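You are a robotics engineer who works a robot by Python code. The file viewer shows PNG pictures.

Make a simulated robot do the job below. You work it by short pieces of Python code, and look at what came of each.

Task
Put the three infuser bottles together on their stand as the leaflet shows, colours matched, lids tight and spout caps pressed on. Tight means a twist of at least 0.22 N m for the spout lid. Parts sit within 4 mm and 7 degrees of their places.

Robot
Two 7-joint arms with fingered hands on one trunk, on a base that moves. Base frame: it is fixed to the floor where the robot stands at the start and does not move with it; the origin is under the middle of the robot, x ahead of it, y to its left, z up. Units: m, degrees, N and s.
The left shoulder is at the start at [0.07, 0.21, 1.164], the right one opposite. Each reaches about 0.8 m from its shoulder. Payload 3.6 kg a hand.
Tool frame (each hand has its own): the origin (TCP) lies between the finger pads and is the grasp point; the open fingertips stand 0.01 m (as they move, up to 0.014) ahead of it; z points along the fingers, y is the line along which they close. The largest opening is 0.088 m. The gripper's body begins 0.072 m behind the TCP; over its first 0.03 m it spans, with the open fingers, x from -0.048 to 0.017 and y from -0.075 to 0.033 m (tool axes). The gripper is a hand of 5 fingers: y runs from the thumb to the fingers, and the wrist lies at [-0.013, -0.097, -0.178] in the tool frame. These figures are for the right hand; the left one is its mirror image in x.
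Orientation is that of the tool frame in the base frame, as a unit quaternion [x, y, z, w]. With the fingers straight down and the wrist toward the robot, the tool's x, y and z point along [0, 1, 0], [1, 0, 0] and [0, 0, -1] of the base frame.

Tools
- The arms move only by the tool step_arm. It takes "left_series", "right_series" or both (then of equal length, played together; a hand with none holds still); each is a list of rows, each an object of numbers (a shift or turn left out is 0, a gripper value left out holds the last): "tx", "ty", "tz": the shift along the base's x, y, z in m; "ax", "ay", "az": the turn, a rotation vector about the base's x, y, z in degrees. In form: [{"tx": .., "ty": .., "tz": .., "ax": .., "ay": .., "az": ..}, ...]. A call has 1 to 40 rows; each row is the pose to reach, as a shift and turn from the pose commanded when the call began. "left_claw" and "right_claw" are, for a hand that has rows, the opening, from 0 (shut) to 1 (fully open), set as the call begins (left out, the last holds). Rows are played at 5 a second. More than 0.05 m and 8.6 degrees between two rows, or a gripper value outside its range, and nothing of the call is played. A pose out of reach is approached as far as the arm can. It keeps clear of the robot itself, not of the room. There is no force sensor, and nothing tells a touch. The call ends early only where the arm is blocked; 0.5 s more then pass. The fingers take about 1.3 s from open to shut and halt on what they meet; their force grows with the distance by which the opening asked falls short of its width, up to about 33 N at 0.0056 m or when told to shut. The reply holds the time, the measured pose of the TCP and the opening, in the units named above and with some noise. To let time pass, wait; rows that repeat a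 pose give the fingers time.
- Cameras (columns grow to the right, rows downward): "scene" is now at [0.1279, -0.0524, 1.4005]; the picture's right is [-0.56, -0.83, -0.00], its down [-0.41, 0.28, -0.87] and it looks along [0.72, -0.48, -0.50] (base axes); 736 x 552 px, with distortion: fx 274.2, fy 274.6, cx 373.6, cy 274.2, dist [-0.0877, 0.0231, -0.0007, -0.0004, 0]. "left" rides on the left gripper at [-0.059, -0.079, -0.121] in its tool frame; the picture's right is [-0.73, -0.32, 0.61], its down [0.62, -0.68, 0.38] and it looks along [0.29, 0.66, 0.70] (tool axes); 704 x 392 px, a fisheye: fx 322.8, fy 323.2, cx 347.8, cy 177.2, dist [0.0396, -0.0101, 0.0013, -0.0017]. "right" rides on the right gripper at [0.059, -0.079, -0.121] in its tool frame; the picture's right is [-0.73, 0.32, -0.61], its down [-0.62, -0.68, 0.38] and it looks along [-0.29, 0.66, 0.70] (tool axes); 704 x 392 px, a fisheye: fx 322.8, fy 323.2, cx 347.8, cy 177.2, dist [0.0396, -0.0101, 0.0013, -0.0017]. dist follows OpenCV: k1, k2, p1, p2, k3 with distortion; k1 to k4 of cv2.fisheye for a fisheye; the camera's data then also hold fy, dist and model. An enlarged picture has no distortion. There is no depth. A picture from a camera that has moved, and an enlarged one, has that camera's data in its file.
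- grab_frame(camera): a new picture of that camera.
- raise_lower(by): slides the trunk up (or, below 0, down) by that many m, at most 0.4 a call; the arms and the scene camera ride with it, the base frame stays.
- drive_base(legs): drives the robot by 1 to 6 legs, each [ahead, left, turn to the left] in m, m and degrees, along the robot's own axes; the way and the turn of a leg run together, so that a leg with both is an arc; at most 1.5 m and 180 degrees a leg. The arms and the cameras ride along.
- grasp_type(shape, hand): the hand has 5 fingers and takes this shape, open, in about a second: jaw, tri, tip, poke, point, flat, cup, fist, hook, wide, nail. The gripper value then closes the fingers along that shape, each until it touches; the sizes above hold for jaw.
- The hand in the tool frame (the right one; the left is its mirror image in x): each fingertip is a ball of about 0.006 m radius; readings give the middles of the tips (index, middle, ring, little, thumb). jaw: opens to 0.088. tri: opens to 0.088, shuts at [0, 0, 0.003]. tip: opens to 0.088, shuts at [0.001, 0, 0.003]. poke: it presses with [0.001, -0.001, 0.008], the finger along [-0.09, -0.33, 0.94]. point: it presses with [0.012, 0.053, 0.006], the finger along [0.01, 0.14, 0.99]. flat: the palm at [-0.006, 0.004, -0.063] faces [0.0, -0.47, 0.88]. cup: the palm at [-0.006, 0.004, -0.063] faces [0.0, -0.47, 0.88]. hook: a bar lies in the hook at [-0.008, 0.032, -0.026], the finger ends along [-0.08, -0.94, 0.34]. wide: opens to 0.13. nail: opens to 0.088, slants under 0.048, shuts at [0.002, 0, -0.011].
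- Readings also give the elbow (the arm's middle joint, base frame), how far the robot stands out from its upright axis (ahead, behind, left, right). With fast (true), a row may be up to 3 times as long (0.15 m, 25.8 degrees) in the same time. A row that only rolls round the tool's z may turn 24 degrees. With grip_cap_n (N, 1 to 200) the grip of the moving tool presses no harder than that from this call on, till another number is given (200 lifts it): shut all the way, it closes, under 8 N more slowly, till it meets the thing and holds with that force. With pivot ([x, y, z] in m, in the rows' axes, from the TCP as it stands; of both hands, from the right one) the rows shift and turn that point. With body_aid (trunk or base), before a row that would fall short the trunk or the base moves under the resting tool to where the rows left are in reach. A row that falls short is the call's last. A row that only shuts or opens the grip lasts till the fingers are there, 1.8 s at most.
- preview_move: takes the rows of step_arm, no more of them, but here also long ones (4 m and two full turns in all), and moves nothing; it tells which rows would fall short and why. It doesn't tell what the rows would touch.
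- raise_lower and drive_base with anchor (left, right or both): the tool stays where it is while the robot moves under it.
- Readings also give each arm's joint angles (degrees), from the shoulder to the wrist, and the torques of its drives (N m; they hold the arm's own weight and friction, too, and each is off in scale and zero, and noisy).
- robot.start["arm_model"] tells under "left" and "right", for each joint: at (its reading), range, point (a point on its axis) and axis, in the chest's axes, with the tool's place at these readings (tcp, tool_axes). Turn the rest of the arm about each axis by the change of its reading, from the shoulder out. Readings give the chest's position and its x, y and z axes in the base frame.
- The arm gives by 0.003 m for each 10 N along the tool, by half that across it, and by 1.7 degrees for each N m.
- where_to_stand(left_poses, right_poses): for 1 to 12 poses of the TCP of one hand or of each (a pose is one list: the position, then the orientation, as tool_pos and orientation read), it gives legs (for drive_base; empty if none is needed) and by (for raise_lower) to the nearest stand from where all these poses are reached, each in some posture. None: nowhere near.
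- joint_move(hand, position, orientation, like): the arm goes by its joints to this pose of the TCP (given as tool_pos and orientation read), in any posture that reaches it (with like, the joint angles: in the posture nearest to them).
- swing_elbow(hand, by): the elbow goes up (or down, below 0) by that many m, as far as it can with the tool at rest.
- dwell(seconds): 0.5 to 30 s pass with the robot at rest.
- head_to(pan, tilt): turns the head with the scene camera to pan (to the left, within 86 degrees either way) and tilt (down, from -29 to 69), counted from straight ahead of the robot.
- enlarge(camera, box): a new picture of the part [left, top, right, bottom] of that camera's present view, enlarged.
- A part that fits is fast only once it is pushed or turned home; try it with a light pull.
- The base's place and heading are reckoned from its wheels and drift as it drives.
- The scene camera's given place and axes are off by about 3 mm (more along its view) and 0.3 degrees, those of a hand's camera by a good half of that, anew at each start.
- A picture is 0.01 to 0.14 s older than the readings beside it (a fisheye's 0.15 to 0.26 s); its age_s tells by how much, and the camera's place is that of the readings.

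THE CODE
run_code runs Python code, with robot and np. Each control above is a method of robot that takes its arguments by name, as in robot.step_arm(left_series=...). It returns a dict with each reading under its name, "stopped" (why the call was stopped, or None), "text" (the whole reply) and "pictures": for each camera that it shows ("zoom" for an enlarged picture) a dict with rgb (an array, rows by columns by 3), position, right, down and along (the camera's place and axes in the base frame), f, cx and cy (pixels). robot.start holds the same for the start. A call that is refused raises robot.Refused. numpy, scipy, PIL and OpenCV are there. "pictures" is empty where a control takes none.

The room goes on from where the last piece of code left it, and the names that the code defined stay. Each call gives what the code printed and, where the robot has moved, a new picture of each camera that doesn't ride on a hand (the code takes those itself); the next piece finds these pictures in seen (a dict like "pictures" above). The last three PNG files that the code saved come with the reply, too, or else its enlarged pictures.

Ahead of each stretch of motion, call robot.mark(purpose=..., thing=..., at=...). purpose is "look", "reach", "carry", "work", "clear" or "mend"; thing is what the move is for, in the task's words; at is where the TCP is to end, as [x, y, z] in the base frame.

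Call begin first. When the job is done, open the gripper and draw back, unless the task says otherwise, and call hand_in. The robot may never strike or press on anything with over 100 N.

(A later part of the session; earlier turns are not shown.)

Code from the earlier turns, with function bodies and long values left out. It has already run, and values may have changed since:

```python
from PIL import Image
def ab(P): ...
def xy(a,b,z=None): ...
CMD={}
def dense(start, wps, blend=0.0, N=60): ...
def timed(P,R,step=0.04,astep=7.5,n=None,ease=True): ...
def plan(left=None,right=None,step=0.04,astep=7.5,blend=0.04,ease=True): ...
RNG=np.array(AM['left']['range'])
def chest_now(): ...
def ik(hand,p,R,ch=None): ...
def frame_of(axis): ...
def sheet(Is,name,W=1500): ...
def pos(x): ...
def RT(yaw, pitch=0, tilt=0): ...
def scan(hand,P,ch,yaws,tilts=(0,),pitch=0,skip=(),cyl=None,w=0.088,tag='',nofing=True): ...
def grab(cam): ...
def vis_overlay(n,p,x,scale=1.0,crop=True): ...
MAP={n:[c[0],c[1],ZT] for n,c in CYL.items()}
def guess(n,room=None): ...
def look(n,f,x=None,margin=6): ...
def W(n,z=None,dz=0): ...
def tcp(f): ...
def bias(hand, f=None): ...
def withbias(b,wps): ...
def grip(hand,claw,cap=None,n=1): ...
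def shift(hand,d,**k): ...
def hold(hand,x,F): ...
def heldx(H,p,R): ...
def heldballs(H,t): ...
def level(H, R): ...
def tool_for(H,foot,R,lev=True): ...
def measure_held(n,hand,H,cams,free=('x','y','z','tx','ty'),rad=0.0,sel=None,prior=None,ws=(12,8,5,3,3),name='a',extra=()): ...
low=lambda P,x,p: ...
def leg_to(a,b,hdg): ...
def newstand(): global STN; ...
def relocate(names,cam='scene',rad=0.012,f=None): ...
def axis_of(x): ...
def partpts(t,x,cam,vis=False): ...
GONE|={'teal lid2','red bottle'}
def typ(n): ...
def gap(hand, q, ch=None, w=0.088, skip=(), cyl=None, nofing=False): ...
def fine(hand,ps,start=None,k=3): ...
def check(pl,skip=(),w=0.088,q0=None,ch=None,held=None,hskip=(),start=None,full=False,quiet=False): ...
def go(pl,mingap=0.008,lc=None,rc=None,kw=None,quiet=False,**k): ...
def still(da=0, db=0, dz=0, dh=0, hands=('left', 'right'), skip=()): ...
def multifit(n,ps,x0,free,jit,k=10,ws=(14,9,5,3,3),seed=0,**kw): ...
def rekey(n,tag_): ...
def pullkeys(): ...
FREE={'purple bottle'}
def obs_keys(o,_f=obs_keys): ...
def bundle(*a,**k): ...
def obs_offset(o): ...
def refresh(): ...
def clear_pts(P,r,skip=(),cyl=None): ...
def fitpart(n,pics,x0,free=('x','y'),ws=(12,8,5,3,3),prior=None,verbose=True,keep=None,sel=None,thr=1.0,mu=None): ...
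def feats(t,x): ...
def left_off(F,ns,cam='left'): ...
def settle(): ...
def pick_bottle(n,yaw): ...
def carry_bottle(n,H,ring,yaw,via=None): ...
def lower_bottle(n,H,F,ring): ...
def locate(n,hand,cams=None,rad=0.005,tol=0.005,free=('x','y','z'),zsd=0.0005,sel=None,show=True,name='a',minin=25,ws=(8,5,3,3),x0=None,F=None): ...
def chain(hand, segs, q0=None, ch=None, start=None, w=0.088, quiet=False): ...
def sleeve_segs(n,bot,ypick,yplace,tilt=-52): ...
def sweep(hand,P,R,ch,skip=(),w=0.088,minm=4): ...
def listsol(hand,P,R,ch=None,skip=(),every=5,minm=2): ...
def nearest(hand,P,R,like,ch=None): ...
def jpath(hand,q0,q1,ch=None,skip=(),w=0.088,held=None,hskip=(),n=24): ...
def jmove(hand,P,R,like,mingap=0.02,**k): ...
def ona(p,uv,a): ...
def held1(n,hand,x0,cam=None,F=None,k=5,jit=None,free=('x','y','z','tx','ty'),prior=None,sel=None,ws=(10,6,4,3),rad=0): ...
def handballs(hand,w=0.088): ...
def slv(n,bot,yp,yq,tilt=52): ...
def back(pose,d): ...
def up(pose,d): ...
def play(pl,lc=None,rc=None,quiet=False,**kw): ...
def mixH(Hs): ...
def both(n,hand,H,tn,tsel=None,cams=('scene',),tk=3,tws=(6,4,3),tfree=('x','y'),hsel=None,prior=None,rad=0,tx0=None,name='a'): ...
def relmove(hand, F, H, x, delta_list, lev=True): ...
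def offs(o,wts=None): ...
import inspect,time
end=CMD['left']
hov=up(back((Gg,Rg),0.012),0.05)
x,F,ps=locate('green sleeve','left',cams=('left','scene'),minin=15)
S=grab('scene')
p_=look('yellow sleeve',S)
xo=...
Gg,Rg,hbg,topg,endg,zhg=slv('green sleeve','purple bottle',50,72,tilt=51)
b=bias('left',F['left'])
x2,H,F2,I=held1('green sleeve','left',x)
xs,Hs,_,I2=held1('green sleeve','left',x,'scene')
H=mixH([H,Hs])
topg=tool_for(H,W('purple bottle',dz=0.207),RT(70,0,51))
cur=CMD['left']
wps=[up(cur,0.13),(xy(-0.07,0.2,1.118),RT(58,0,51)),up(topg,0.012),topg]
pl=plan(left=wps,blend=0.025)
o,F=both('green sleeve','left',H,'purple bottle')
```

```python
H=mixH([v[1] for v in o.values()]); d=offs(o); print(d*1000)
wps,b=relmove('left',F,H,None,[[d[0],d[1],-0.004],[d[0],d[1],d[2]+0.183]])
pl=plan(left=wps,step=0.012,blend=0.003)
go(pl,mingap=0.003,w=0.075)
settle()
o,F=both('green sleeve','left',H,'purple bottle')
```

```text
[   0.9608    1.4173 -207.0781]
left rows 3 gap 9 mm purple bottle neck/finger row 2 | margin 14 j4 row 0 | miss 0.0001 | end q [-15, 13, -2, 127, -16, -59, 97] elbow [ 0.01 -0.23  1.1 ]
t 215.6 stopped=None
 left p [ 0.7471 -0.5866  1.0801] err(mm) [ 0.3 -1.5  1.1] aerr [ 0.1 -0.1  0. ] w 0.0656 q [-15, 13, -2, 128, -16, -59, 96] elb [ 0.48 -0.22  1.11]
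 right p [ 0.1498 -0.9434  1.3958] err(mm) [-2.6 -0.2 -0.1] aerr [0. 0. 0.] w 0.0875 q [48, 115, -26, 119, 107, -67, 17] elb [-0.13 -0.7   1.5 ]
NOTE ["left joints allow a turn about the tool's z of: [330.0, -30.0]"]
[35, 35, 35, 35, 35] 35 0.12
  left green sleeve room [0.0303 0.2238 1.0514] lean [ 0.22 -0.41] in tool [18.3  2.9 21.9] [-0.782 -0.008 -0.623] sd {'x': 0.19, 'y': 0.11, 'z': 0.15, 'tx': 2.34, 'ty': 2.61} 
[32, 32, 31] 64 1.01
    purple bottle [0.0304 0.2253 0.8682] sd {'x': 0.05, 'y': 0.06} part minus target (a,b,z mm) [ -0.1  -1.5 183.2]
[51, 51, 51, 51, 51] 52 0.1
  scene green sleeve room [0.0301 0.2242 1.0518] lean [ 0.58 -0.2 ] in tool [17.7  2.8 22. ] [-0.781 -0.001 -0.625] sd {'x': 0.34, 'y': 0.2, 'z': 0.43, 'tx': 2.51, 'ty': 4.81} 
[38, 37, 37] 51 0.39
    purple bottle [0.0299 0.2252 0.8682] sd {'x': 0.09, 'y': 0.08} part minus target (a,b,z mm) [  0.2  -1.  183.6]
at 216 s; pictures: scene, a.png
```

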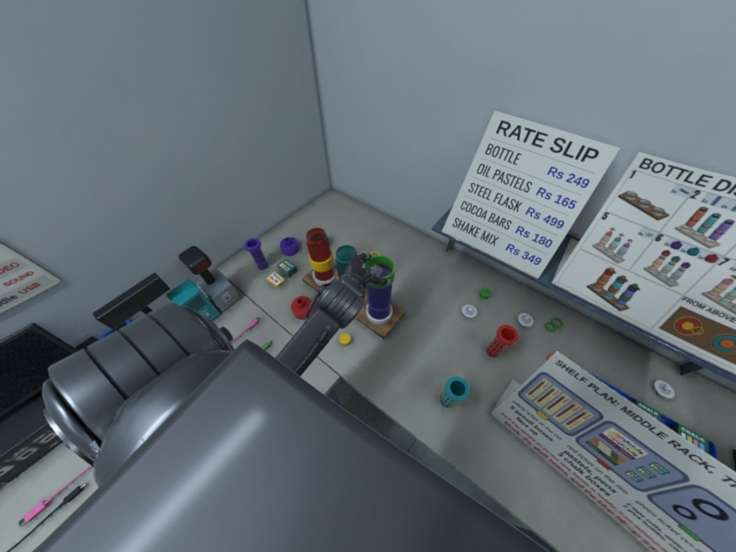

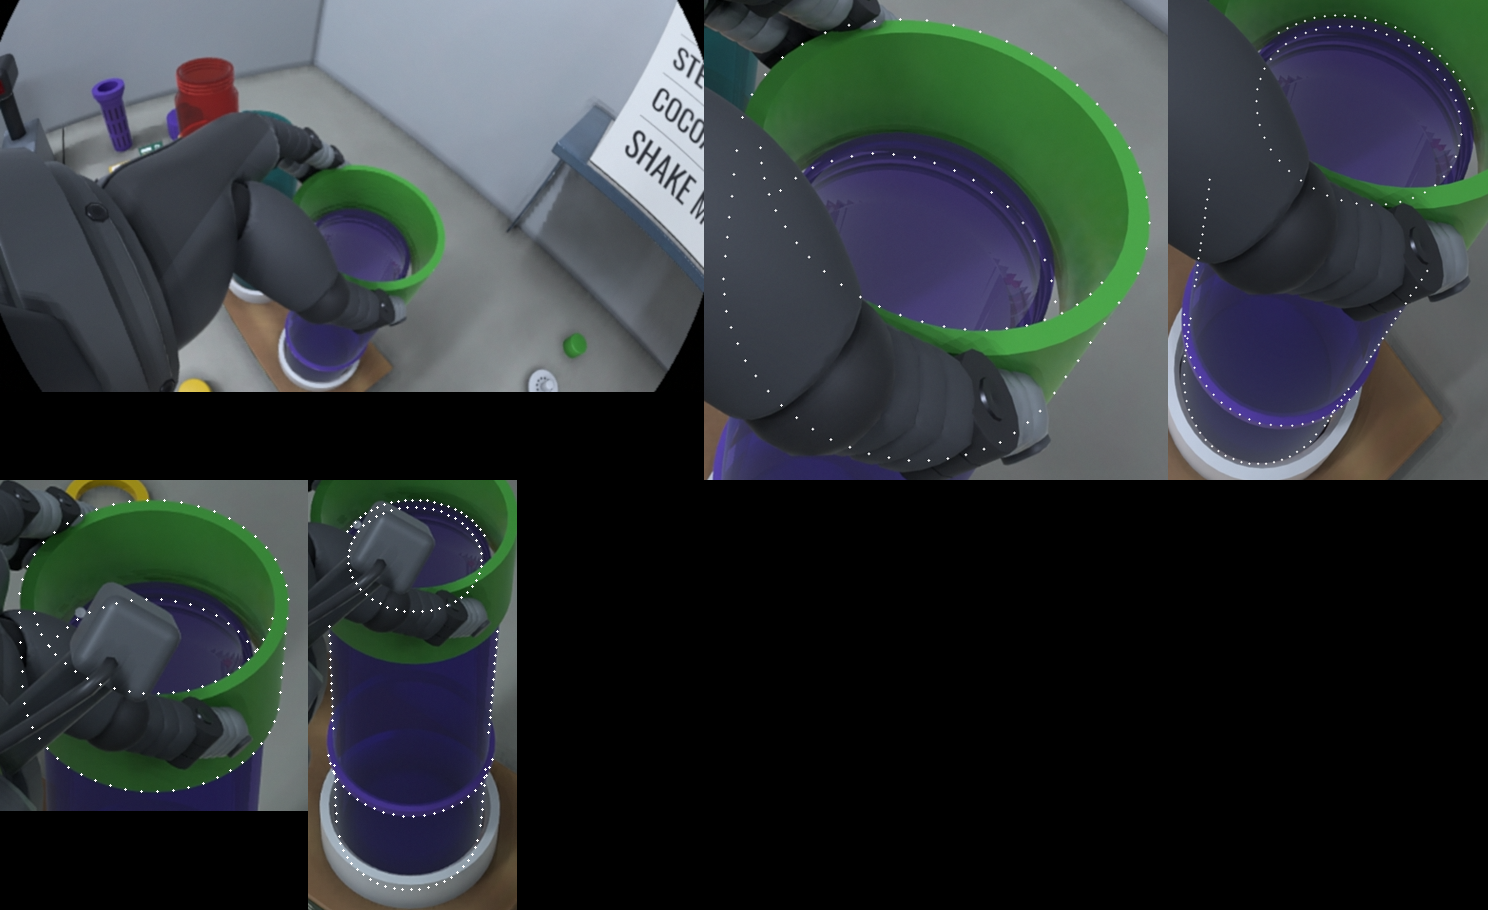

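```python
H=mixH([o['left'][1],o['scene'][1]]); d=offs(o); print(d*1000)
wps,b=relmove('left',F,H,None,[[d[0],d[1],-0.003],[d[0],d[1],-0.02],[d[0],d[1],d[2]+0.0755]])
pl=plan(left=wps[:2],step=0.008,blend=0.002)['left']+timed(*dense(wps[1],[wps[2]],0),0.02)
pl={'left':pl}
go(pl,mingap=0.002,w=0.075,skip=('purple bottle','purple bottle rib','purple bottle neck'))
settle()
o,F=both('green sleeve','left',H,'purple bottle')
```

```text
[   0.6509   -1.0589 -183.3834]
left rows 9 gap 5 mm purple bottle/fold row 4 | margin 17 j4 row 0 | miss 0.0001 | end q [-17, 8, -2, 108, -27, -37, 104] elbow [-0.02 -0.24  1.1 ]
t 218.4 stopped=None
 left p [ 0.7479 -0.5872  0.971 ] err(mm) [ 0.6 -1.1 -0.1] aerr [ 0.2 -0.2 -0. ] w 0.0657 q [-17, 12, -5, 108, -29, -40, 111] elb [ 0.47 -0.22  1.1 ]
 right p [ 0.1499 -0.9431  1.396 ] err(mm) [-2.5  0.1  0.1] aerr [0. 0. 0.] w 0.0875 q [48, 115, -26, 119, 107, -67, 17] elb [-0.14 -0.7   1.5 ]
NOTE ["left joints allow a turn about the tool's z of: [310.0, -60.0]"]
[19, 19, 19, 19, 8] 19 0.07
  left green sleeve room [0.0295 0.2273 0.943 ] lean [0.03 0.18] in tool [17.5  2.7 22. ] [-0.779 -0.001 -0.627] sd {'x': 0.71, 'y': 0.25, 'z': 0.17, 'tx': 12.84, 'ty': 4.45} 
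[19, 19, 18] 50 1.56
    purple bottle [0.0297 0.2243 0.8682] sd {'x': 0.08, 'y': 0.09} part minus target (a,b,z mm) [-0.2  3.  74.8]
[31, 31, 31, 31, 31] 32 0.1
  scene green sleeve room [0.0306 0.226  0.942 ] lean [ 0.4  -0.15] in tool [19.3  3.3 21.4] [-0.783  0.003 -0.622] sd {'x': 0.42, 'y': 0.34, 'z': 0.75, 'tx': 3.94, 'ty': 8.46} 
[53, 52, 52] 82 0.54
    purple bottle [0.0299 0.225  0.8682] sd {'x': 0.06, 'y': 0.08} part minus target (a,b,z mm) [ 0.7  1.  73.8]
at 219 s; pictures: scene, a.png
```

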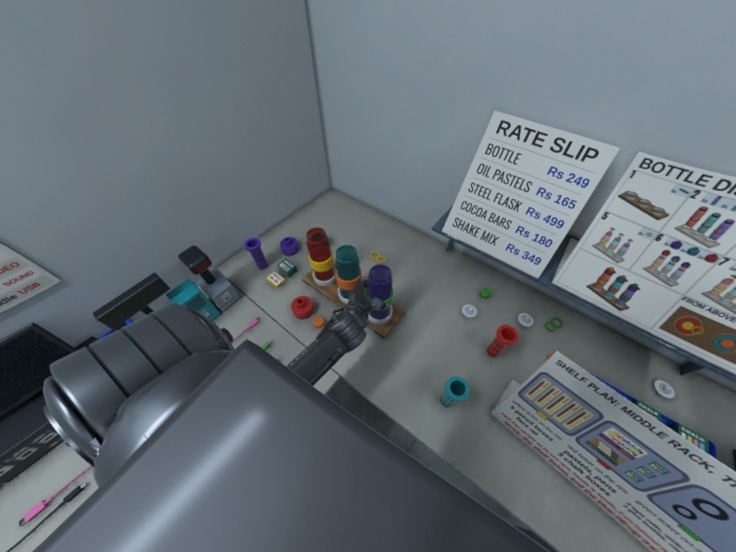

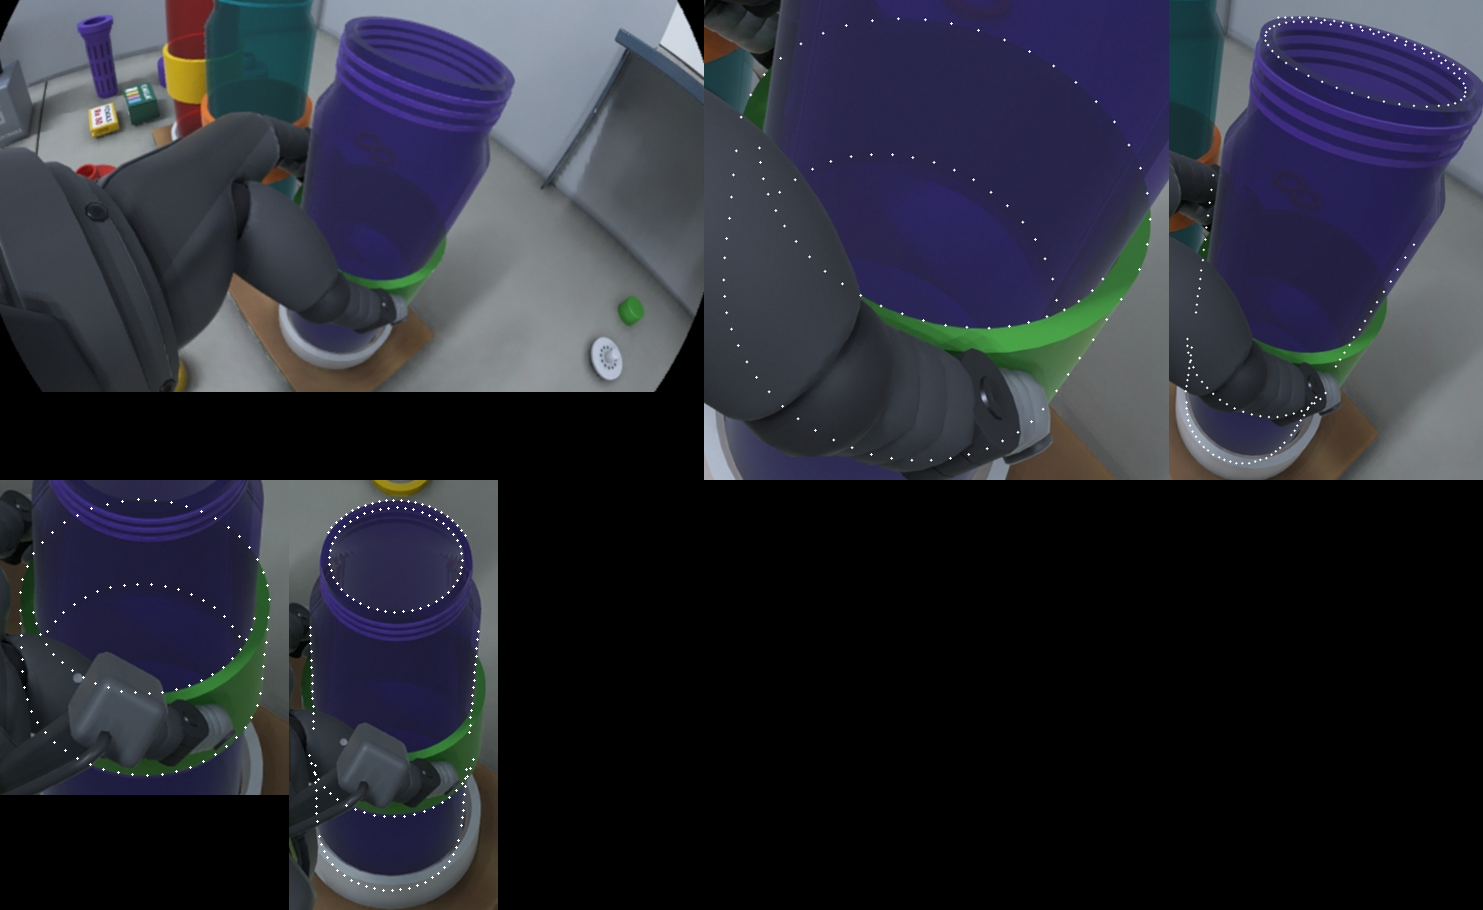

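```python
MAP['green sleeve']=[0.0302,0.2256,MAP['purple bottle'][2]+0.0738]; GONE.discard('green sleeve'); refresh()
print(RNG)
S=grab('scene')
Is=[Image.fromarray(look(n,S)['rgb']) for n in('red basket','teal basket','purple basket')]
Is.append(Image.fromarray(look('purple basket',grab('left'))['rgb']))
sheet(Is,'a')
```

```text
[[ -66.  170.]
 [ -23.  147.]
 [-147.  147.]
 [   2.  144.]
 [-164.  164.]
 [ -81.   81.]
 [-172.  172.]]
at 219 s; pictures: a.png
```

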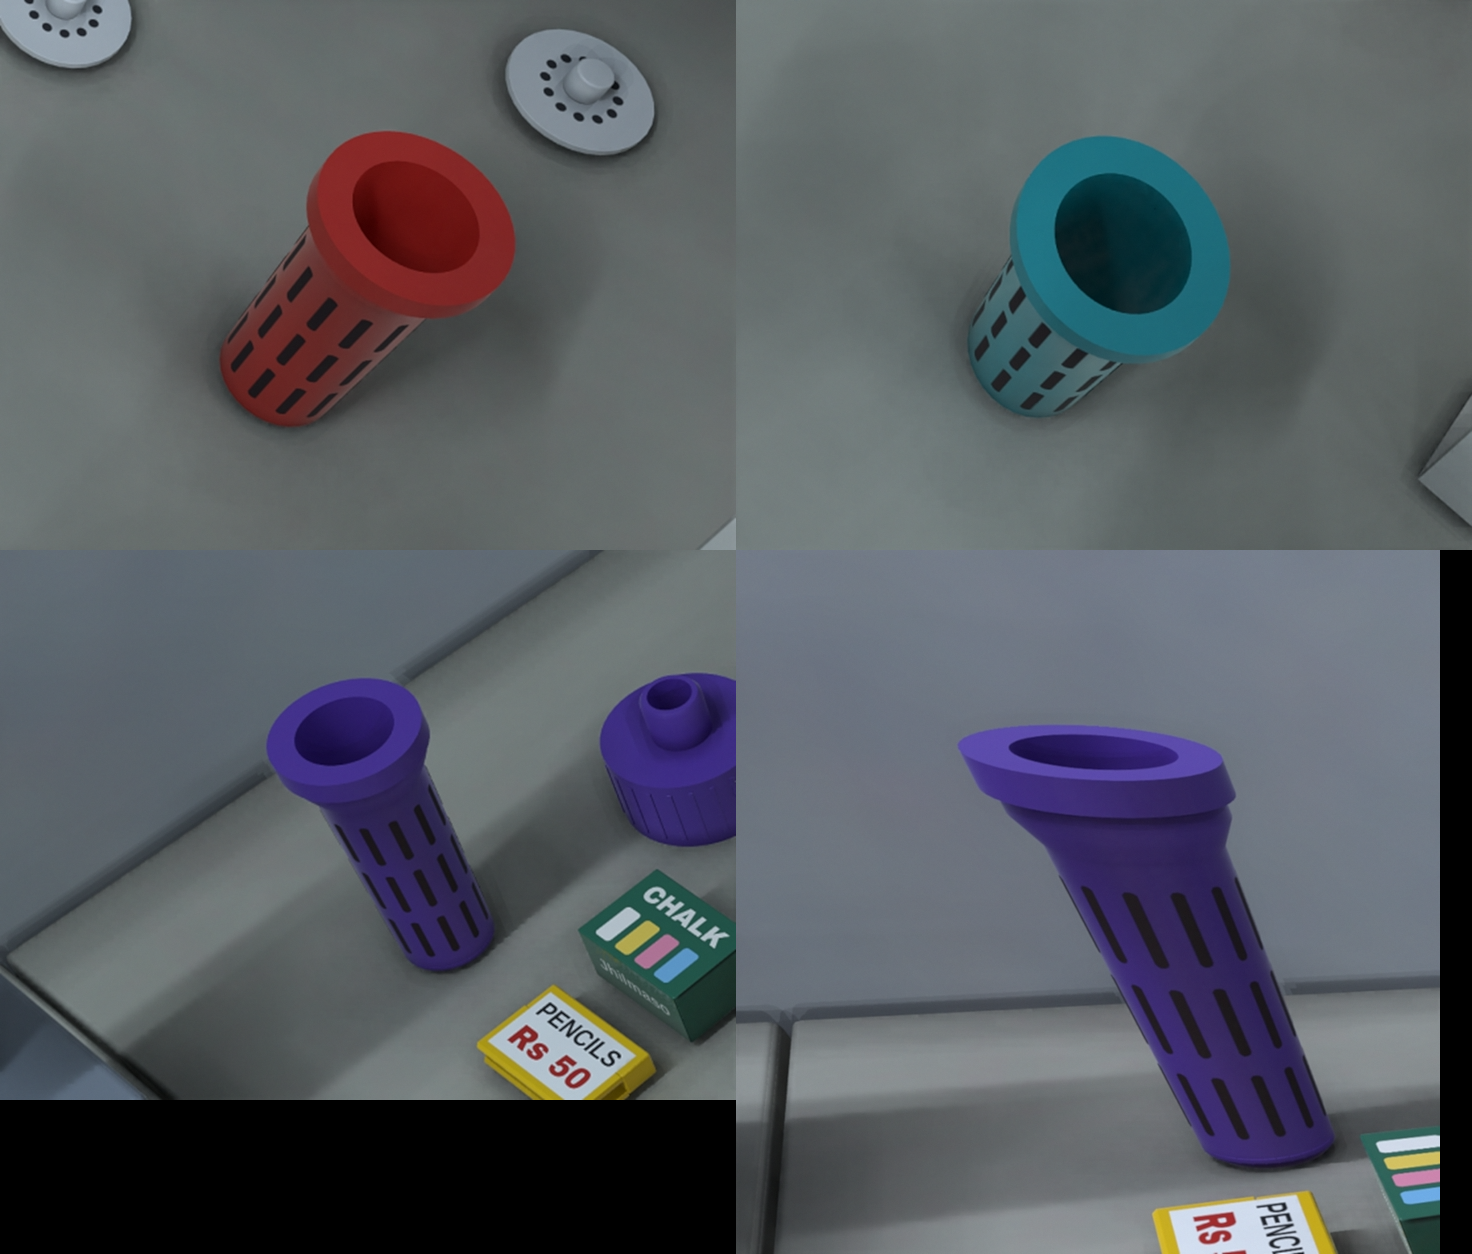

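```python
ch=chest_now(); yaws=(-30,-15,0,15,30,45,60,75,90)
for n,bot in(('teal basket','teal bottle'),('red basket','red bottle'),('purple basket','purple bottle')):
    scan('left',W(n,dz=0.114),ch,yaws,(0,20,35),tag=n,skip=(n,))
    scan('left',W(bot,dz=0.197+0.008+0.114),ch,yaws,(0,20,35),tag=bot+' top')
    scan('left',W(bot,dz=0.197+0.005),ch,yaws,(0,20,35),tag=bot+' end')
```

```text
teal basket left
  tilt 0  | -30: m14 g22 teal bas/fo | -15: m12 g22 teal bas/fo | 0: m12 g21 teal bas/fo | 15: m7 g21 teal bas/fo | 30: m5 g22 teal bas/fo | 45: m3 g22 teal bas/fo | 60: m2 g22 teal bas/fo | 75: m1 g22 teal bas/fo | 90: m0 g17 board/ca
  tilt 20  | -30: m10 g15 teal bas/fo | -15: m10 g14 teal bas/fo | 0: m12 g14 teal bas/fo | 15: m8 g14 teal bas/fo | 30: m9 g13 teal bas/fo | 45: m10 g13 teal bas/fo | 60: m4 g13 teal bas/fo | 75: -(0.45) | 90: -(0.47)
  tilt 35  | -30: m5 g9 teal bas/fo | -15: m5 g9 teal bas/fo | 0: m8 g9 teal bas/fo | 15: m11 g8 teal bas/fo | 30: m5 g8 teal bas/fo | 45: m17 g8 teal bas/fo | 60: m6 g8 teal bas/fo | 75: m6 g8 teal bas/fo | 90: -(0.47)
teal bottle top left
  tilt 0  | -30: m34 g148 | -15: m35 g148 | 0: m30 g148 | 15: m27 g148 | 30: m25 g148 | 45: m23 g148 | 60: m14 g148 | 75: m10 g148 | 90: m6 g148
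  tilt 20  | -30: m24 g138 | -15: m34 g138 | 0: m38 g138 | 15: m32 g138 | 30: m26 g138 | 45: m22 g138 | 60: m20 g138 | 75: m19 g138 | 90: m11 g138
  tilt 35  | -30: m15 g129 | -15: m26 g129 | 0: m38 g129 | 15: m38 g129 | 30: m29 g129 | 45: m21 g129 | 60: m17 g129 | 75: m15 g129 | 90: m13 g129
teal bottle end left
  tilt 0  | -30: m25 g31 | -15: m17 g31 | 0: m30 g31 | 15: m16 g31 | 30: m23 g31 | 45: m16 g31 | 60: m11 g31 | 75: m7 g31 | 90: m4 g31
  tilt 20  | -30: m15 g23 teal bot/fo | -15: m17 g23 teal bot/fo | 0: m34 g23 teal bot/fo | 15: m12 g23 teal bot/fo | 30: m12 g23 teal bot/fo | 45: m14 g23 teal bot/fo | 60: m21 g23 teal bot/fo | 75: m11 g23 teal bot/fo | 90: m5 g23 teal bot/fo
  tilt 35  | -30: m21 g16 teal bot/fo | -15: m10 g16 teal bot/fo | 0: m16 g16 teal bot/fo | 15: m35 g16 teal bot/fo | 30: m8 g16 teal bot/fo | 45: m8 g16 teal bot/fo | 60: m17 g16 teal bot/fo | 75: m11 g15 teal bot/fo | 90: m9 g15 teal bot/fo
red basket left
  tilt 0  | -30: m12 g23 red bask/fo | -15: m15 g14 board/ca | 0: m21 g-7 board/ca | 15: m7 g7 board/ca | 30: m7 g-2 board/wr | 45: m1 g-10 board/wr | 60: -(0.61) | 75: -(0.64) | 90: -(0.66)
  tilt 20  | -30: m12 g15 red bask/fo | -15: m12 g15 red bask/fo | 0: m13 g15 red bask/fo | 15: m10 g15 red bask/fo | 30: m18 g13 board/ca | 45: m7 g13 board/wr | 60: m1 g-18 board/wr | 75: -(0.59) | 90: -(0.62)
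  tilt 35  | -30: m7 g10 red bask/fo | -15: m12 g10 red bask/fo | 0: m17 g9 red bask/fo | 15: m6 g9 red bask/fo | 30: m6 g9 red bask/fo | 45: m11 g9 red bask/fo | 60: m5 g8 red bask/fo | 75: m1 g-21 board/wr | 90: -(0.60)
red bottle top left
  tilt 0  | -30: m30 g148 | -15: m35 g148 | 0: m41 g148 | 15: m42 g148 | 30: m38 g148 | 45: m32 g148 | 60: m23 g148 | 75: m20 g148 | 90: m13 g148
  tilt 20  | -30: m11 g138 | -15: m23 g138 | 0: m33 g138 | 15: m47 g138 | 30: m46 g138 | 45: m40 g138 | 60: m36 g138 | 75: m29 g138 | 90: m22 g138
  tilt 35  | -30: -(0.60) | -15: m10 g129 | 0: m23 g129 | 15: m35 g129 | 30: m51 g129 | 45: m41 g129 | 60: m34 g129 | 75: m30 g129 | 90: m23 g129
red bottle end left
  tilt 0  | -30: m37 g31 | -15: m18 g31 | 0: m17 g31 | 15: m21 g31 | 30: m17 g31 | 45: m17 g31 | 60: m20 g31 | 75: m13 g31 | 90: m13 g31
  tilt 20  | -30: m14 g23 red bott/fo | -15: m13 g23 red bott/fo | 0: m20 g23 red bott/fo | 15: m13 g23 red bott/fo | 30: m12 g23 red bott/fo | 45: m12 g23 red bott/fo | 60: m13 g23 red bott/fo | 75: m24 g23 red bott/fo | 90: m13 g23 red bott/fo
  tilt 35  | -30: -(0.62) | -15: m8 g16 red bott/fo | 0: m9 g16 red bott/fo | 15: m13 g16 red bott/fo | 30: m12 g16 red bott/fo | 45: m11 g16 red bott/fo | 60: m9 g16 red bott/fo | 75: m9 g16 red bott/fo | 90: m8 g15 red bott/fo
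purple basket left
  tilt 0  | -30: -(0.69) | -15: -(0.67) | 0: -(0.64) | 15: -(0.62) | 30: -(0.60) | 45: m19 g21 purple b/fo | 60: m20 g21 purple b/fo | 75: m21 g21 purple b/fo | 90: m23 g21 purple b/fo
  tilt 20  | -30: -(0.75) | -15: -(0.73) | 0: -(0.70) | 15: -(0.67) | 30: -(0.64) | 45: -(0.62) | 60: m7 g14 purple b/fo | 75: m21 g14 purple b/fo | 90: m21 g13 purple b/fo
  tilt 35  | -30: -(0.79) | -15: -(0.77) | 0: -(0.74) | 15: -(0.71) | 30: -(0.68) | 45: -(0.64) | 60: -(0.61) | 75: m2 g-14 scanner/wr | 90: m5 g3 scanner/wr
purple bottle top left
  tilt 0  | -30: m26 g148 | -15: m21 g148 | 0: m18 g148 | 15: m16 g148 | 30: m16 g148 | 45: m9 g148 | 60: m4 g148 | 75: m3 g148 | 90: m0 g148
  tilt 20  | -30: m35 g138 | -15: m31 g138 | 0: m24 g138 | 15: m18 g138 | 30: m14 g138 | 45: m12 g138 | 60: m11 g138 | 75: m6 g138 | 90: m1 g138
  tilt 35  | -30: m27 g129 | -15: m39 g129 | 0: m29 g129 | 15: m21 g129 | 30: m14 g129 | 45: m9 g129 | 60: m7 g129 | 75: m6 g129 | 90: -(0.30)
purple bottle end left
  tilt 0  | -30: m28 g31 | -15: m16 g31 | 0: m25 g31 | 15: m23 g31 | 30: m13 g31 | 45: m8 g31 | 60: m6 g31 | 75: m3 g31 | 90: m3 g31
  tilt 20  | -30: m20 g23 purple b/fo | -15: m18 g23 purple b/fo | 0: m17 g23 purple b/fo | 15: m26 g23 purple b/fo | 30: m12 g23 purple b/fo | 45: m18 g23 purple b/fo | 60: m8 g23 purple b/fo | 75: m3 g23 purple b/fo | 90: m1 g23 purple b/fo
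  tilt 35  | -30: m12 g16 purple b/fo | -15: m12 g16 purple b/fo | 0: m9 g16 purple b/fo | 15: m23 g16 purple b/fo | 30: m24 g16 purple b/fo | 45: m11 g16 purple b/fo | 60: m9 g16 purple b/fo | 75: m10 g15 purple b/fo | 90: m4 g15 purple b/fo
at 219 s; pictures: none, as the robot has not moved
```

```python
def basket_segs(n,bot,Rp,Rq,first=False,via=()):
    G=(W(n,dz=0.1135),Rp); Hs=dict(c=Rp.inv().apply([0,0,-0.1135]),ax=Rp.inv().apply([0,0,1.])); hb=basketballs(Hs)
    top=(W(bot,dz=0.197+0.010+0.1135),Rq); end=(W(bot,dz=0.197+0.005),Rq); fin=(bot,bot+' neck')
    return [('reach',list(via)+[up(G,0.045),G],(n,n+' tube'),None),('carry',[up(G,0.10),(np.r_[G[0][:2]*0.7+top[0][:2]*0.3,top[0][2]+0.005],Rp),up(top,0.01),top],(n,n+' tube'),hb),('down',[end],fin,None),('up',[up(end,0.04)],fin,None)]
def basketballs(H):
    B=[]; x_,y_,z_=frame_of(H['ax']) if abs(H['ax'][0])<0.9 else (np.array([0,1.,0]),np.cross(H['ax'],[0,1.,0]),H['ax'])
    for z,r in((0.002,0.0165),(0.03,0.0175),(0.06,0.0185),(0.09,0.0197),(0.11,0.0272),(0.117,0.0272)):
        for a in np.arange(0,360,30): B.append([*(H['c']+z_*z+(r-0.002)*(np.cos(np.radians(a))*x_+np.sin(np.radians(a))*y_)),0.002])
    return np.array(B)
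t0=time.time()
for y,t in((0,0),(0,15),(-15,10),(15,15)):
    print(y,t); listsol('left',W('teal basket',dz=0.16),RT(y,0,t),every=6,minm=4)
print(time.time()-t0)
```

```text
0 0
d 0.359
   [-17, -16, -34, 118, -34, -74, 16] m7 elbow [-0.16 -0.23  1.11] gap 189
   [94, -4, -138, 118, 35, -73, 141] m8 elbow [-0.07  0.13  1.4 ] gap 189
   [-16, -14, -35, 118, 146, 76, -161] m5 elbow [-0.15 -0.23  1.11] gap 189
   [95, -6, -139, 118, -144, 71, -36] m8 elbow [-0.08  0.13  1.41] gap 189
0 15
d 0.342
   [-18, -12, -28, 122, -15, -70, 18] m11 elbow [-0.13 -0.24  1.11] gap 185
   [-10, 1, -37, 122, -12, -74, 34] m7 elbow [-0.07 -0.21  1.09] gap 185
   [0, 13, -47, 122, -8, -76, 50] m5 elbow [-0.   -0.16  1.1 ] gap 185
   [63, 25, -112, 122, 10, -75, 116] m6 elbow [0.07 0.06 1.26] gap 159
   [78, 18, -126, 122, 14, -72, 132] m9 elbow [0.04 0.1  1.32] gap 183
   [89, 8, -138, 122, 16, -68, 149] m9 elbow [-0.01  0.12  1.37] gap 186
-15 10
d 0.345
   [-16, -12, -26, 121, -8, -74, 0] m7 elbow [-0.13 -0.23  1.11] gap 187
   [-8, 2, -35, 121, -4, -76, 17] m5 elbow [-0.06 -0.2   1.09] gap 187
   [2, 13, -46, 121, 1, -76, 33] m5 elbow [-0.   -0.15  1.1 ] gap 187
   [15, 23, -59, 121, 5, -75, 50] m6 elbow [ 0.05 -0.1   1.12] gap 187
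   [31, 29, -75, 121, 9, -73, 66] m8 elbow [ 0.08 -0.04  1.16] gap 170
   [48, 30, -94, 121, 12, -70, 83] m11 elbow [0.09 0.02 1.21] gap 154
   [65, 27, -111, 121, 14, -67, 99] m14 elbow [0.08 0.07 1.27] gap 161
   [80, 20, -126, 121, 15, -63, 117] m18 elbow [0.05 0.1  1.33] gap 187
   [91, 9, -139, 121, 15, -59, 134] m8 elbow [0.   0.12 1.38] gap 187
15 15
d 0.348
   [-20, -13, -32, 120, -30, -69, 36] m10 elbow [-0.15 -0.25  1.11] gap 185
   [-11, -1, -41, 120, -26, -77, 50] m4 elbow [-0.08 -0.21  1.09] gap 185
   [-19, -11, -34, 120, 150, 70, -142] m11 elbow [-0.13 -0.25  1.11] gap 185
   [91, 0, -139, 120, -153, 76, -17] m5 elbow [-0.05  0.13  1.38] gap 186
0.07294631004333496
at 219 s; pictures: none, as the robot has not moved
```

```python
end=CMD['left']
out=[up(back(end,0.06),0.04)]
t0=time.time()
def trial(n,bot,yp,yq,t,via,q0=None,start=None,pitch=0,quiet=True):
    Rp=RT(yp,pitch,t); Rq=RT(yq,pitch,t)
    return chain('left',basket_segs(n,bot,Rp,Rq,via=via(Rp)),q0=q0,start=start,w=0.07,quiet=quiet)
for n,bot,yps,via in(('teal basket','teal bottle',(0,20,40),lambda R: out+[(xy(-0.1,0.14,1.04),R)]),('red basket','red bottle',(0,20),lambda R: out+[(xy(-0.1,0.18,1.04),R)]),('purple basket','purple bottle',(60,80),lambda R: out+[(xy(0.3,0.1,1.06),R)])):
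    for t in(10,25):
        for yp in yps:
            for yq in(0,30):
                q,st,w=trial(n,bot,yp,yq,t,via)
                print(n,t,yp,yq,{k:round(float(v),3) for k,v in w.items()},np.round(q['left']).astype(int).tolist())
print(time.time()-t0)
```

```text
teal basket 10 0 0 {'gap': -0.004, 'margin': 0.0, 'miss': 0.083} [18, 77, -30, 106, 71, -45, 22]
teal basket 10 0 30 {'gap': -0.004, 'margin': 0.0, 'miss': 0.079} [34, -23, 53, 115, -15, -81, -30]
teal basket 10 20 0 {'gap': -0.004, 'margin': 0.0, 'miss': 0.089} [4, 59, -2, 106, 63, -63, 13]
teal basket 10 20 30 {'gap': -0.004, 'margin': 0.0, 'miss': 0.072} [34, -23, 53, 115, -15, -81, -30]
teal basket 10 40 0 {'gap': -0.004, 'margin': 0.0, 'miss': 0.109} [95, -14, 117, 106, -51, -81, -104]
teal basket 10 40 30 {'gap': -0.004, 'margin': 0.0, 'miss': 0.068} [34, -23, 53, 115, -15, -81, -30]
teal basket 25 0 0 {'gap': -0.004, 'margin': 0.083, 'miss': 0.0} [11, 74, -22, 97, 95, -43, 5]
teal basket 25 0 30 {'gap': -0.004, 'margin': 0.083, 'miss': 0.0} [3, 80, -21, 112, 49, -39, 74]
teal basket 25 20 0 {'gap': -0.004, 'margin': 0.0, 'miss': 0.061} [14, 76, -26, 97, 97, -41, 5]
teal basket 25 20 30 {'gap': -0.004, 'margin': 0.0, 'miss': 0.061} [0, 79, -18, 112, 49, -40, 72]
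teal basket 25 40 0 {'gap': -0.004, 'margin': 0.0, 'miss': 0.06} [7, 70, -14, 97, 91, -47, 6]
teal basket 25 40 30 {'gap': -0.004, 'margin': 0.0, 'miss': 0.066} [-7, 64, 0, 112, 49, -51, 59]
red basket 10 0 0 {'gap': -0.015, 'margin': 0.309, 'miss': 0.0} [38, 82, -52, 84, 102, -40, -11]
red basket 10 0 30 {'gap': -0.015, 'margin': 0.203, 'miss': 0.0} [37, 85, -54, 97, 61, -40, 53]
red basket 10 20 0 {'gap': -0.013, 'margin': 0.0, 'miss': 0.092} [97, 9, 119, 84, -63, -76, -104]
red basket 10 20 30 {'gap': -0.013, 'margin': 0.0, 'miss': 0.064} [105, 4, 128, 97, -55, -54, -93]
red basket 25 0 0 {'gap': -0.015, 'margin': 4.195, 'miss': 0.0} [15, 62, -4, 71, 96, -65, -19]
red basket 25 0 30 {'gap': -0.015, 'margin': 3.674, 'miss': 0.0} [-7, 66, 7, 92, 71, -47, 30]
red basket 25 20 0 {'gap': -0.013, 'margin': 0.011, 'miss': 0.0} [30, 76, -40, 71, 120, -51, -24]
red basket 25 20 30 {'gap': -0.013, 'margin': 0.011, 'miss': 0.0} [27, 87, -50, 92, 86, -25, 38]
purple basket 10 60 0 {'gap': -0.004, 'margin': 0.585, 'miss': 0.0} [-54, 125, 19, 119, 31, -24, 101]
purple basket 10 60 30 {'gap': -0.004, 'margin': 0.335, 'miss': 0.0} [-57, 133, 22, 125, 32, -49, 133]
purple basket 10 80 0 {'gap': -0.004, 'margin': 0.085, 'miss': 0.0} [-54, 124, 20, 119, 32, -24, 99]
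purple basket 10 80 30 {'gap': -0.004, 'margin': 0.376, 'miss': 0.0} [-56, 134, 21, 125, 32, -48, 134]
purple basket 25 60 0 {'gap': -0.012, 'margin': 0.114, 'miss': 0.181} [-53, 123, 13, 114, -9, -6, 145]
purple basket 25 60 30 {'gap': -0.012, 'margin': 0.114, 'miss': 0.181} [-55, 127, 15, 125, 10, -38, 153]
purple basket 25 80 0 {'gap': -0.004, 'margin': 0.01, 'miss': 0.0} [-53, 123, 13, 114, -5, -6, 141]
purple basket 25 80 30 {'gap': -0.004, 'margin': 0.606, 'miss': 0.0} [-55, 127, 15, 125, 10, -38, 153]
20.583889722824097
at 219 s; pictures: none, as the robot has not moved
```

```python
t0=time.time()
def search(n,bot,opts,every=8):
    res=[]
    for yp,yq,t in opts:
        Rp=RT(yp,0,t); Rq=RT(yq,0,t); hv=(W(n,dz=0.1135+0.06),Rp); sol,d=ik('left',*hv); sol=sol[(sol[:,7]>6)&(sol[:,5]<0)][::every]
        for s in sol:
            q,st,w=chain('left',basket_segs(n,bot,Rp,Rq),q0={'left':s[:7]},start=hv,w=0.07,quiet=True)
            if w['miss']<0.002: res.append((w['margin'],w['gap'],yp,yq,t,np.round(s[:7]).astype(int).tolist(),np.round(q['left']).astype(int).tolist()))
    res.sort(key=lambda r:-min(r[0],r[1]*2000))
    for r in res[:8]: print(n,'m%.0f g%.0f'%(r[0],r[1]*1000),r[2:])
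    return res
r1=search('teal basket','teal bottle',[(-15,0,10),(-30,-15,10),(-15,15,10),(0,0,15),(-30,0,0)],every=5)
r2=search('red basket','red bottle',[(-15,15,10),(-30,0,10),(0,15,20),(-15,30,10)],every=5)
r3=search('purple basket','purple bottle',[(50,0,0),(60,15,10),(75,15,10),(60,-15,10)],every=6)
print(time.time()-t0)
```

```text
teal basket m8 g10 (-30, -15, 10, [77, 27, -120, 122, 19, -51, 94], [113, 77, -139, 99, 109, -27, -11])
teal basket m8 g10 (-30, -15, 10, [48, 34, -89, 122, 22, -61, 64], [60, 81, -77, 99, 97, -38, -6])
teal basket m8 g10 (-30, -15, 10, [63, 32, -105, 122, 21, -56, 78], [84, 81, -104, 99, 101, -34, -7])
teal basket m7 g10 (-30, -15, 10, [33, 32, -73, 122, 21, -66, 50], [35, 78, -48, 99, 92, -43, -6])
teal basket m5 g10 (-30, 0, 0, [57, 28, -99, 122, 17, -71, 70], [69, 81, -88, 110, 57, -42, 38])
teal basket m5 g10 (-30, 0, 0, [70, 25, -113, 122, 19, -66, 84], [92, 81, -114, 110, 58, -39, 41])
teal basket m4 g10 (-15, 0, 10, [64, 28, -108, 123, 16, -69, 97], [84, 82, -105, 106, 76, -32, 28])
teal basket m4 g10 (-15, 0, 10, [77, 23, -121, 123, 17, -65, 111], [110, 80, -135, 106, 77, -28, 30])
red basket m25 g10 (-15, 15, 10, [67, 11, -95, 76, 41, -47, 67], [75, 85, -95, 91, 84, -32, 22])
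red basket m26 g10 (-15, 15, 10, [76, 9, -109, 76, 45, -41, 77], [96, 85, -118, 91, 86, -30, 23])
red basket m21 g10 (-30, 0, 10, [59, 12, -81, 72, 50, -46, 33], [54, 83, -71, 84, 105, -37, -12])
red basket m30 g10 (-30, 0, 10, [68, 12, -95, 72, 56, -38, 41], [73, 83, -93, 84, 109, -35, -13])
red basket m29 g10 (-30, 0, 10, [77, 10, -109, 72, 62, -31, 50], [92, 83, -114, 84, 113, -33, -15])
red basket m26 g10 (0, 15, 20, [66, 13, -96, 80, 32, -48, 91], [76, 85, -98, 86, 110, -29, 3])
red basket m23 g10 (0, 15, 20, [75, 11, -110, 80, 35, -42, 103], [99, 85, -123, 86, 114, -27, 1])
red basket m24 g10 (-15, 30, 10, [67, 11, -95, 76, 41, -47, 67], [75, 86, -95, 97, 61, -37, 56])
purple basket m24 g10 (60, -15, 10, [41, 80, -75, 53, 88, -22, 40], [50, 73, -66, 114, 67, -44, 27])
purple basket m12 g10 (50, 0, 0, [82, 77, -130, 53, 100, -17, 30], [100, 67, -124, 122, 41, -49, 73])
purple basket m12 g10 (50, 0, 0, [46, 79, -79, 53, 83, -25, 31], [55, 70, -72, 122, 41, -60, 57])
purple basket m11 g10 (60, 15, 10, [41, 80, -75, 53, 88, -22, 40], [49, 71, -67, 123, 39, -60, 75])
purple basket m10 g10 (75, 15, 10, [40, 79, -71, 58, 62, -31, 76], [46, 70, -64, 123, 39, -61, 74])
purple basket m10 g10 (75, 15, 10, [82, 78, -129, 58, 71, -23, 83], [94, 70, -118, 123, 38, -51, 89])
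purple basket m9 g10 (60, -15, 10, [81, 78, -130, 53, 108, -14, 36], [102, 71, -127, 114, 69, -28, 37])
purple basket m9 g10 (60, 15, 10, [81, 78, -130, 53, 108, -14, 36], [100, 68, -126, 123, 37, -49, 92])
55.695584535598755
at 219 s; pictures: none, as the robot has not moved
```

```python
outp=up(back(end,0.065),0.05)
c=check(plan(left=[up(back(end,0.04),0.012),outp],blend=0.015),skip=('green sleeve',))
Rp=RT(-25,0,10); hv=(W('teal basket',dz=0.1135+0.05),Rp)
for like in([33,32,-73,122,21,-66,50],[48,34,-89,122,22,-61,64],[63,32,-105,122,21,-56,78]):
    q1=nearest('left',*hv,like); print(np.round(q1)); jpath('left',c['left'],q1)
def bsegs(n,bot,Rp,Rq,via=(),cvia=None):
    s=basket_segs(n,bot,Rp,Rq,via=via)
    if cvia is not None: s[1]=(s[1][0],cvia+s[1][1][2:],s[1][2],s[1][3])
    return s
q1=nearest('left',*hv,[55,33,-97,122,21,-58,70])
R1=RT(-25,0,10);R1q=RT(-10,0,10);R2=RT(-15,0,10);R2q=RT(20,0,10);R3=RT(60,0,8);R3q=RT(-10,0,8)
segs=bsegs('teal basket','teal bottle',R1,R1q,cvia=[(W('teal basket',dz=0.1135+0.03),R1),(xy(-0.2,0.2,1.09),R1),(xy(-0.08,0.24,1.2),R1)])
segs+=bsegs('red basket','red bottle',R2,R2q,via=[(xy(-0.05,0.27,1.12),R2),(xy(-0.26,0.31,1.05),R2)],cvia=[(W('red basket',dz=0.1135+0.03),R2),(xy(-0.22,0.3,1.10),R2),(xy(-0.08,0.25,1.205),R2)])
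segs+=bsegs('purple basket','purple bottle',R3,R3q,via=[(xy(0.36,0.18,1.10),RT(40,0,8))],cvia=[(W('purple basket',dz=0.1135+0.06),R3),(xy(0.42,0.15,1.13),R3),(xy(0.33,0.2,1.205),RT(45,0,8))])
chain('left',segs,q0={'left':q1},start=hv,w=0.075)
```

```text
left rows 3 gap 11 mm orange sleeve/finger row 0 | margin 19 j4 row 2 | miss 0.0000 | end q [-30, 19, 0, 125, -22, -44, 110] elbow [ 0.04 -0.3   1.13]
[ 32.  31. -74. 121.  16. -67.  55.]
joint path gap -26 purple bottle/finger at 0.13; tool a -0.27..0.05 b 0.13..0.22 z 1.01..1.06
[ 47.  33. -90. 121.  17. -64.  69.]
joint path gap -26 purple bottle neck/finger at 0.09; tool a -0.30..0.05 b 0.13..0.23 z 1.01..1.09
[  61.   31. -105.  121.   17.  -60.   84.]
joint path gap -29 purple bottle neck/finger at 0.09; tool a -0.34..0.05 b 0.13..0.24 z 1.01..1.12
  reach    left rows 2 gap 17 mm teal basket/fold row 1 | margin 21 j6 row 0 | miss 0.0000 | end q [48, 31, -98, 113, 12, -56, 76] elbow [0.1  0.01 1.21]
  carry    left rows 16 gap 27 mm teal basket/fold row 0 | margin 21 j4 row 6 | miss 0.0001 | end q [80, 85, -86, 105, 94, -47, 6] elbow [ 0.25 -0.15  1.39] | held gap 10 teal bottle neck row 15
  down     left rows 5 gap 26 mm teal bottle neck/fold row 4 | margin 36 j6 row 0 | miss 0.0000 | end q [69, 79, -94, 98, 91, -28, 2] elbow [ 0.25 -0.12  1.37]
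  up       left rows 1 gap 46 mm teal bottle neck/fold row 0 | margin 43 j4 row 0 | miss 0.0000 | end q [72, 82, -92, 101, 91, -34, 4] elbow [ 0.25 -0.14  1.38]
  reach    left rows 15 gap 17 mm red basket/fold row 14 | margin 29 j6 row 10 | miss 0.0001 | end q [60, 8, -94, 66, 36, -41, 64] elbow [-0.02  0.08  1.24]
  carry    left rows 19 gap 27 mm red basket/fold row 0 | margin 24 j4 row 10 | miss 0.0001 | end q [78, 89, -85, 97, 80, -46, 31] elbow [ 0.25 -0.17  1.39] | held gap 10 red bottle neck row 18
  down     left rows 5 gap 26 mm red bottle neck/fold row 4 | margin 36 j6 row 0 | miss 0.0001 | end q [68, 83, -94, 90, 73, -27, 37] elbow [ 0.25 -0.14  1.37]
  up       left rows 1 gap 46 mm red bottle neck/fold row 0 | margin 48 j6 row 0 | miss 0.0000 | end q [72, 86, -92, 93, 76, -33, 34] elbow [ 0.25 -0.16  1.38]
  reach    left rows 10 gap 17 mm purple basket/fold row 9 | margin 36 j4 row 9 | miss 0.0001 | end q [47, 69, -94, 38, 110, -15, 26] elbow [ 0.23 -0.1   1.3 ]
  carry    left rows 17 gap 28 mm purple basket/fold row 0 | margin 23 j4 row 15 | miss 0.0001 | end q [81, 77, -88, 121, 70, -51, 38] elbow [ 0.25 -0.11  1.39] | held gap 10 purple bottle neck row 16
  down     left rows 5 gap 27 mm purple bottle neck/fold row 4 | margin 23 j4 row 0 | miss 0.0001 | end q [68, 72, -94, 114, 52, -36, 46] elbow [ 0.24 -0.09  1.35]
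  up       left rows 1 gap 47 mm purple bottle neck/fold row 0 | margin 27 j4 row 0 | miss 0.0001 | end q [73, 74, -93, 117, 58, -41, 43] elbow [ 0.24 -0.1   1.36]
at 219 s; pictures: none, as the robot has not moved
```

```python
for P_,R_ in((xy(-0.07,0.12,1.03),RT(45,0,48)),(xy(-0.09,0.14,1.03),RT(30,0,42)),(xy(-0.10,0.13,1.02),RT(30,0,38))):
    wps=[up(back(end,0.045),0.012),(xy(0.03,0.13,1.005),RT(60,0,50)),(P_,R_)]
    c=check(plan(left=wps,blend=0.02),skip=('green sleeve',))
    for like in([48,34,-89,122,22,-61,64],[55,33,-97,122,21,-58,70]):
        q1=nearest('left',*hv,like); jpath('left',c['left'],q1)
```

```text
left rows 7 gap 10 mm purple bottle/finger row 0 | margin 11 j4 row 6 | miss 0.0001 | end q [-33, 29, -15, 133, -18, -42, 101] elbow [ 0.08 -0.32  1.16]
joint path gap 42 teal basket/finger at 1.00; tool a -0.29..-0.07 b 0.12..0.15 z 1.01..1.06
joint path gap 42 teal basket/finger at 1.00; tool a -0.31..-0.07 b 0.12..0.16 z 1.01..1.07
left rows 8 gap 10 mm purple bottle/finger row 0 | margin 13 j4 row 7 | miss 0.0001 | end q [-20, 42, -24, 131, -3, -45, 93] elbow [ 0.14 -0.25  1.17]
joint path gap 42 teal basket/finger at 1.00; tool a -0.27..-0.09 b 0.13..0.15 z 1.01..1.04
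joint path gap 42 teal basket/finger at 1.00; tool a -0.28..-0.09 b 0.13..0.15 z 1.01..1.05
left rows 9 gap 10 mm purple bottle/finger row 0 | margin 12 j4 row 8 | miss 0.0001 | end q [-20, 39, -26, 132, -6, -50, 90] elbow [ 0.12 -0.25  1.16]
joint path gap 42 teal basket/finger at 1.00; tool a -0.27..-0.10 b 0.13..0.14 z 1.01..1.04
joint path gap 42 teal basket/finger at 1.00; tool a -0.28..-0.10 b 0.13..0.15 z 1.01..1.04
at 219 s; pictures: none, as the robot has not moved
```

```python
wps=[up(back(end,0.045),0.012),(xy(0.03,0.13,1.005),RT(60,0,50)),(xy(-0.08,0.135,1.03),RT(35,0,44))]
robot.mark(purpose='clear',thing='green sleeve',at=[float(v) for v in wps[1][0]])
grip('left',0.97)
go(plan(left=wps,blend=0.02),mingap=0.006,skip=('green sleeve',))
robot.mark(purpose='reach',thing='teal basket',at=[float(v) for v in W('teal basket',dz=0.1135)])
hv=(W('teal basket',dz=0.1135+0.04),R1)
jmove('left',*hv,[52,33,-95,122,21,-58,70])
settle()
x,F,ps=locate('teal basket','left',cams=('left','scene'),minin=15)
S=grab('scene')
p_=look('green sleeve',S); xo=multifit('green sleeve',[p_],guess('green sleeve'),('x','y','z'),dict(x=0.001,y=0.001,z=0.001),k=3,ws=(6,4,3),prior={'z':0.003}); print(ab(pos(xo)),xo['_sd'])
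vis_overlay('green sleeve',p_,xo).save('b.png')
```

```text
t 220.7 width 0.0829 tips [[-0.0075, 0.0484, 0.002], [0.0081, 0.0484, 0.0027], [0.0205, -0.0062, -0.047], [0.0307, -0.0058, -0.0532], [-0.0002, -0.0492, 0.0015]] torq [3.21, 2.32, 1.5, 7.77, -0.32, 0.54, -0.04] None
left rows 8 gap 10 mm purple bottle/finger row 0 | margin 12 j4 row 7 | miss 0.0000 | end q [-24, 39, -20, 132, -7, -44, 96] elbow [ 0.12 -0.27  1.16]
t 223.0 stopped=None
 left p [ 0.6078 -0.578   1.0292] err(mm) [-1.1  0.4 -0.8] aerr [ 0.2  0.  -0.1] w 0.0828 q [-25, 39, -20, 132, -7, -44, 96] elb [ 0.55 -0.13  1.16]
 right p [ 0.151  -0.9425  1.3961] err(mm) [-1.4  0.7  0.2] aerr [0. 0. 0.] w 0.0875 q [48, 115, -26, 119, 107, -67, 17] elb [-0.14 -0.7   1.5 ]
NOTE ["left joints allow a turn about the tool's z of: [310.0, -40.0]"]
joint path gap 33 teal basket/thumb at 1.00; tool a -0.29..-0.08 b 0.13..0.15 z 1.00..1.05
t 225.6 stopped=None
 left p [ 0.4545 -0.6782  1.003 ] err(mm) [ 0.2 -0.2 -0.4] aerr [-0.1 -0.1  0.1] w 0.0828 q [53, 32, -98, 120, 16, -61, 77] elb [ 0.7  -0.39  1.23]
 right p [ 0.1508 -0.9433  1.3954] err(mm) [-1.6 -0.1 -0.5] aerr [0. 0. 0.] w 0.0875 q [48, 115, -26, 119, 107, -67, 17] elb [-0.14 -0.69  1.5 ]
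teal basket at [-0.2644  0.13    0.8506] off map (mm) [-0.9  0.4  0.7] in tool axes [ 24.9  -1.  151.3] in 91/118 med 0.39 
[29, 29, 28] 30 0.15
[0.0305 0.2262 0.9421] {'x': np.float64(0.43925704081517136), 'y': np.float64(0.17559951676629987), 'z': np.float64(0.74192940870091)}
at 226 s; pictures: scene, a.png, b.png
```

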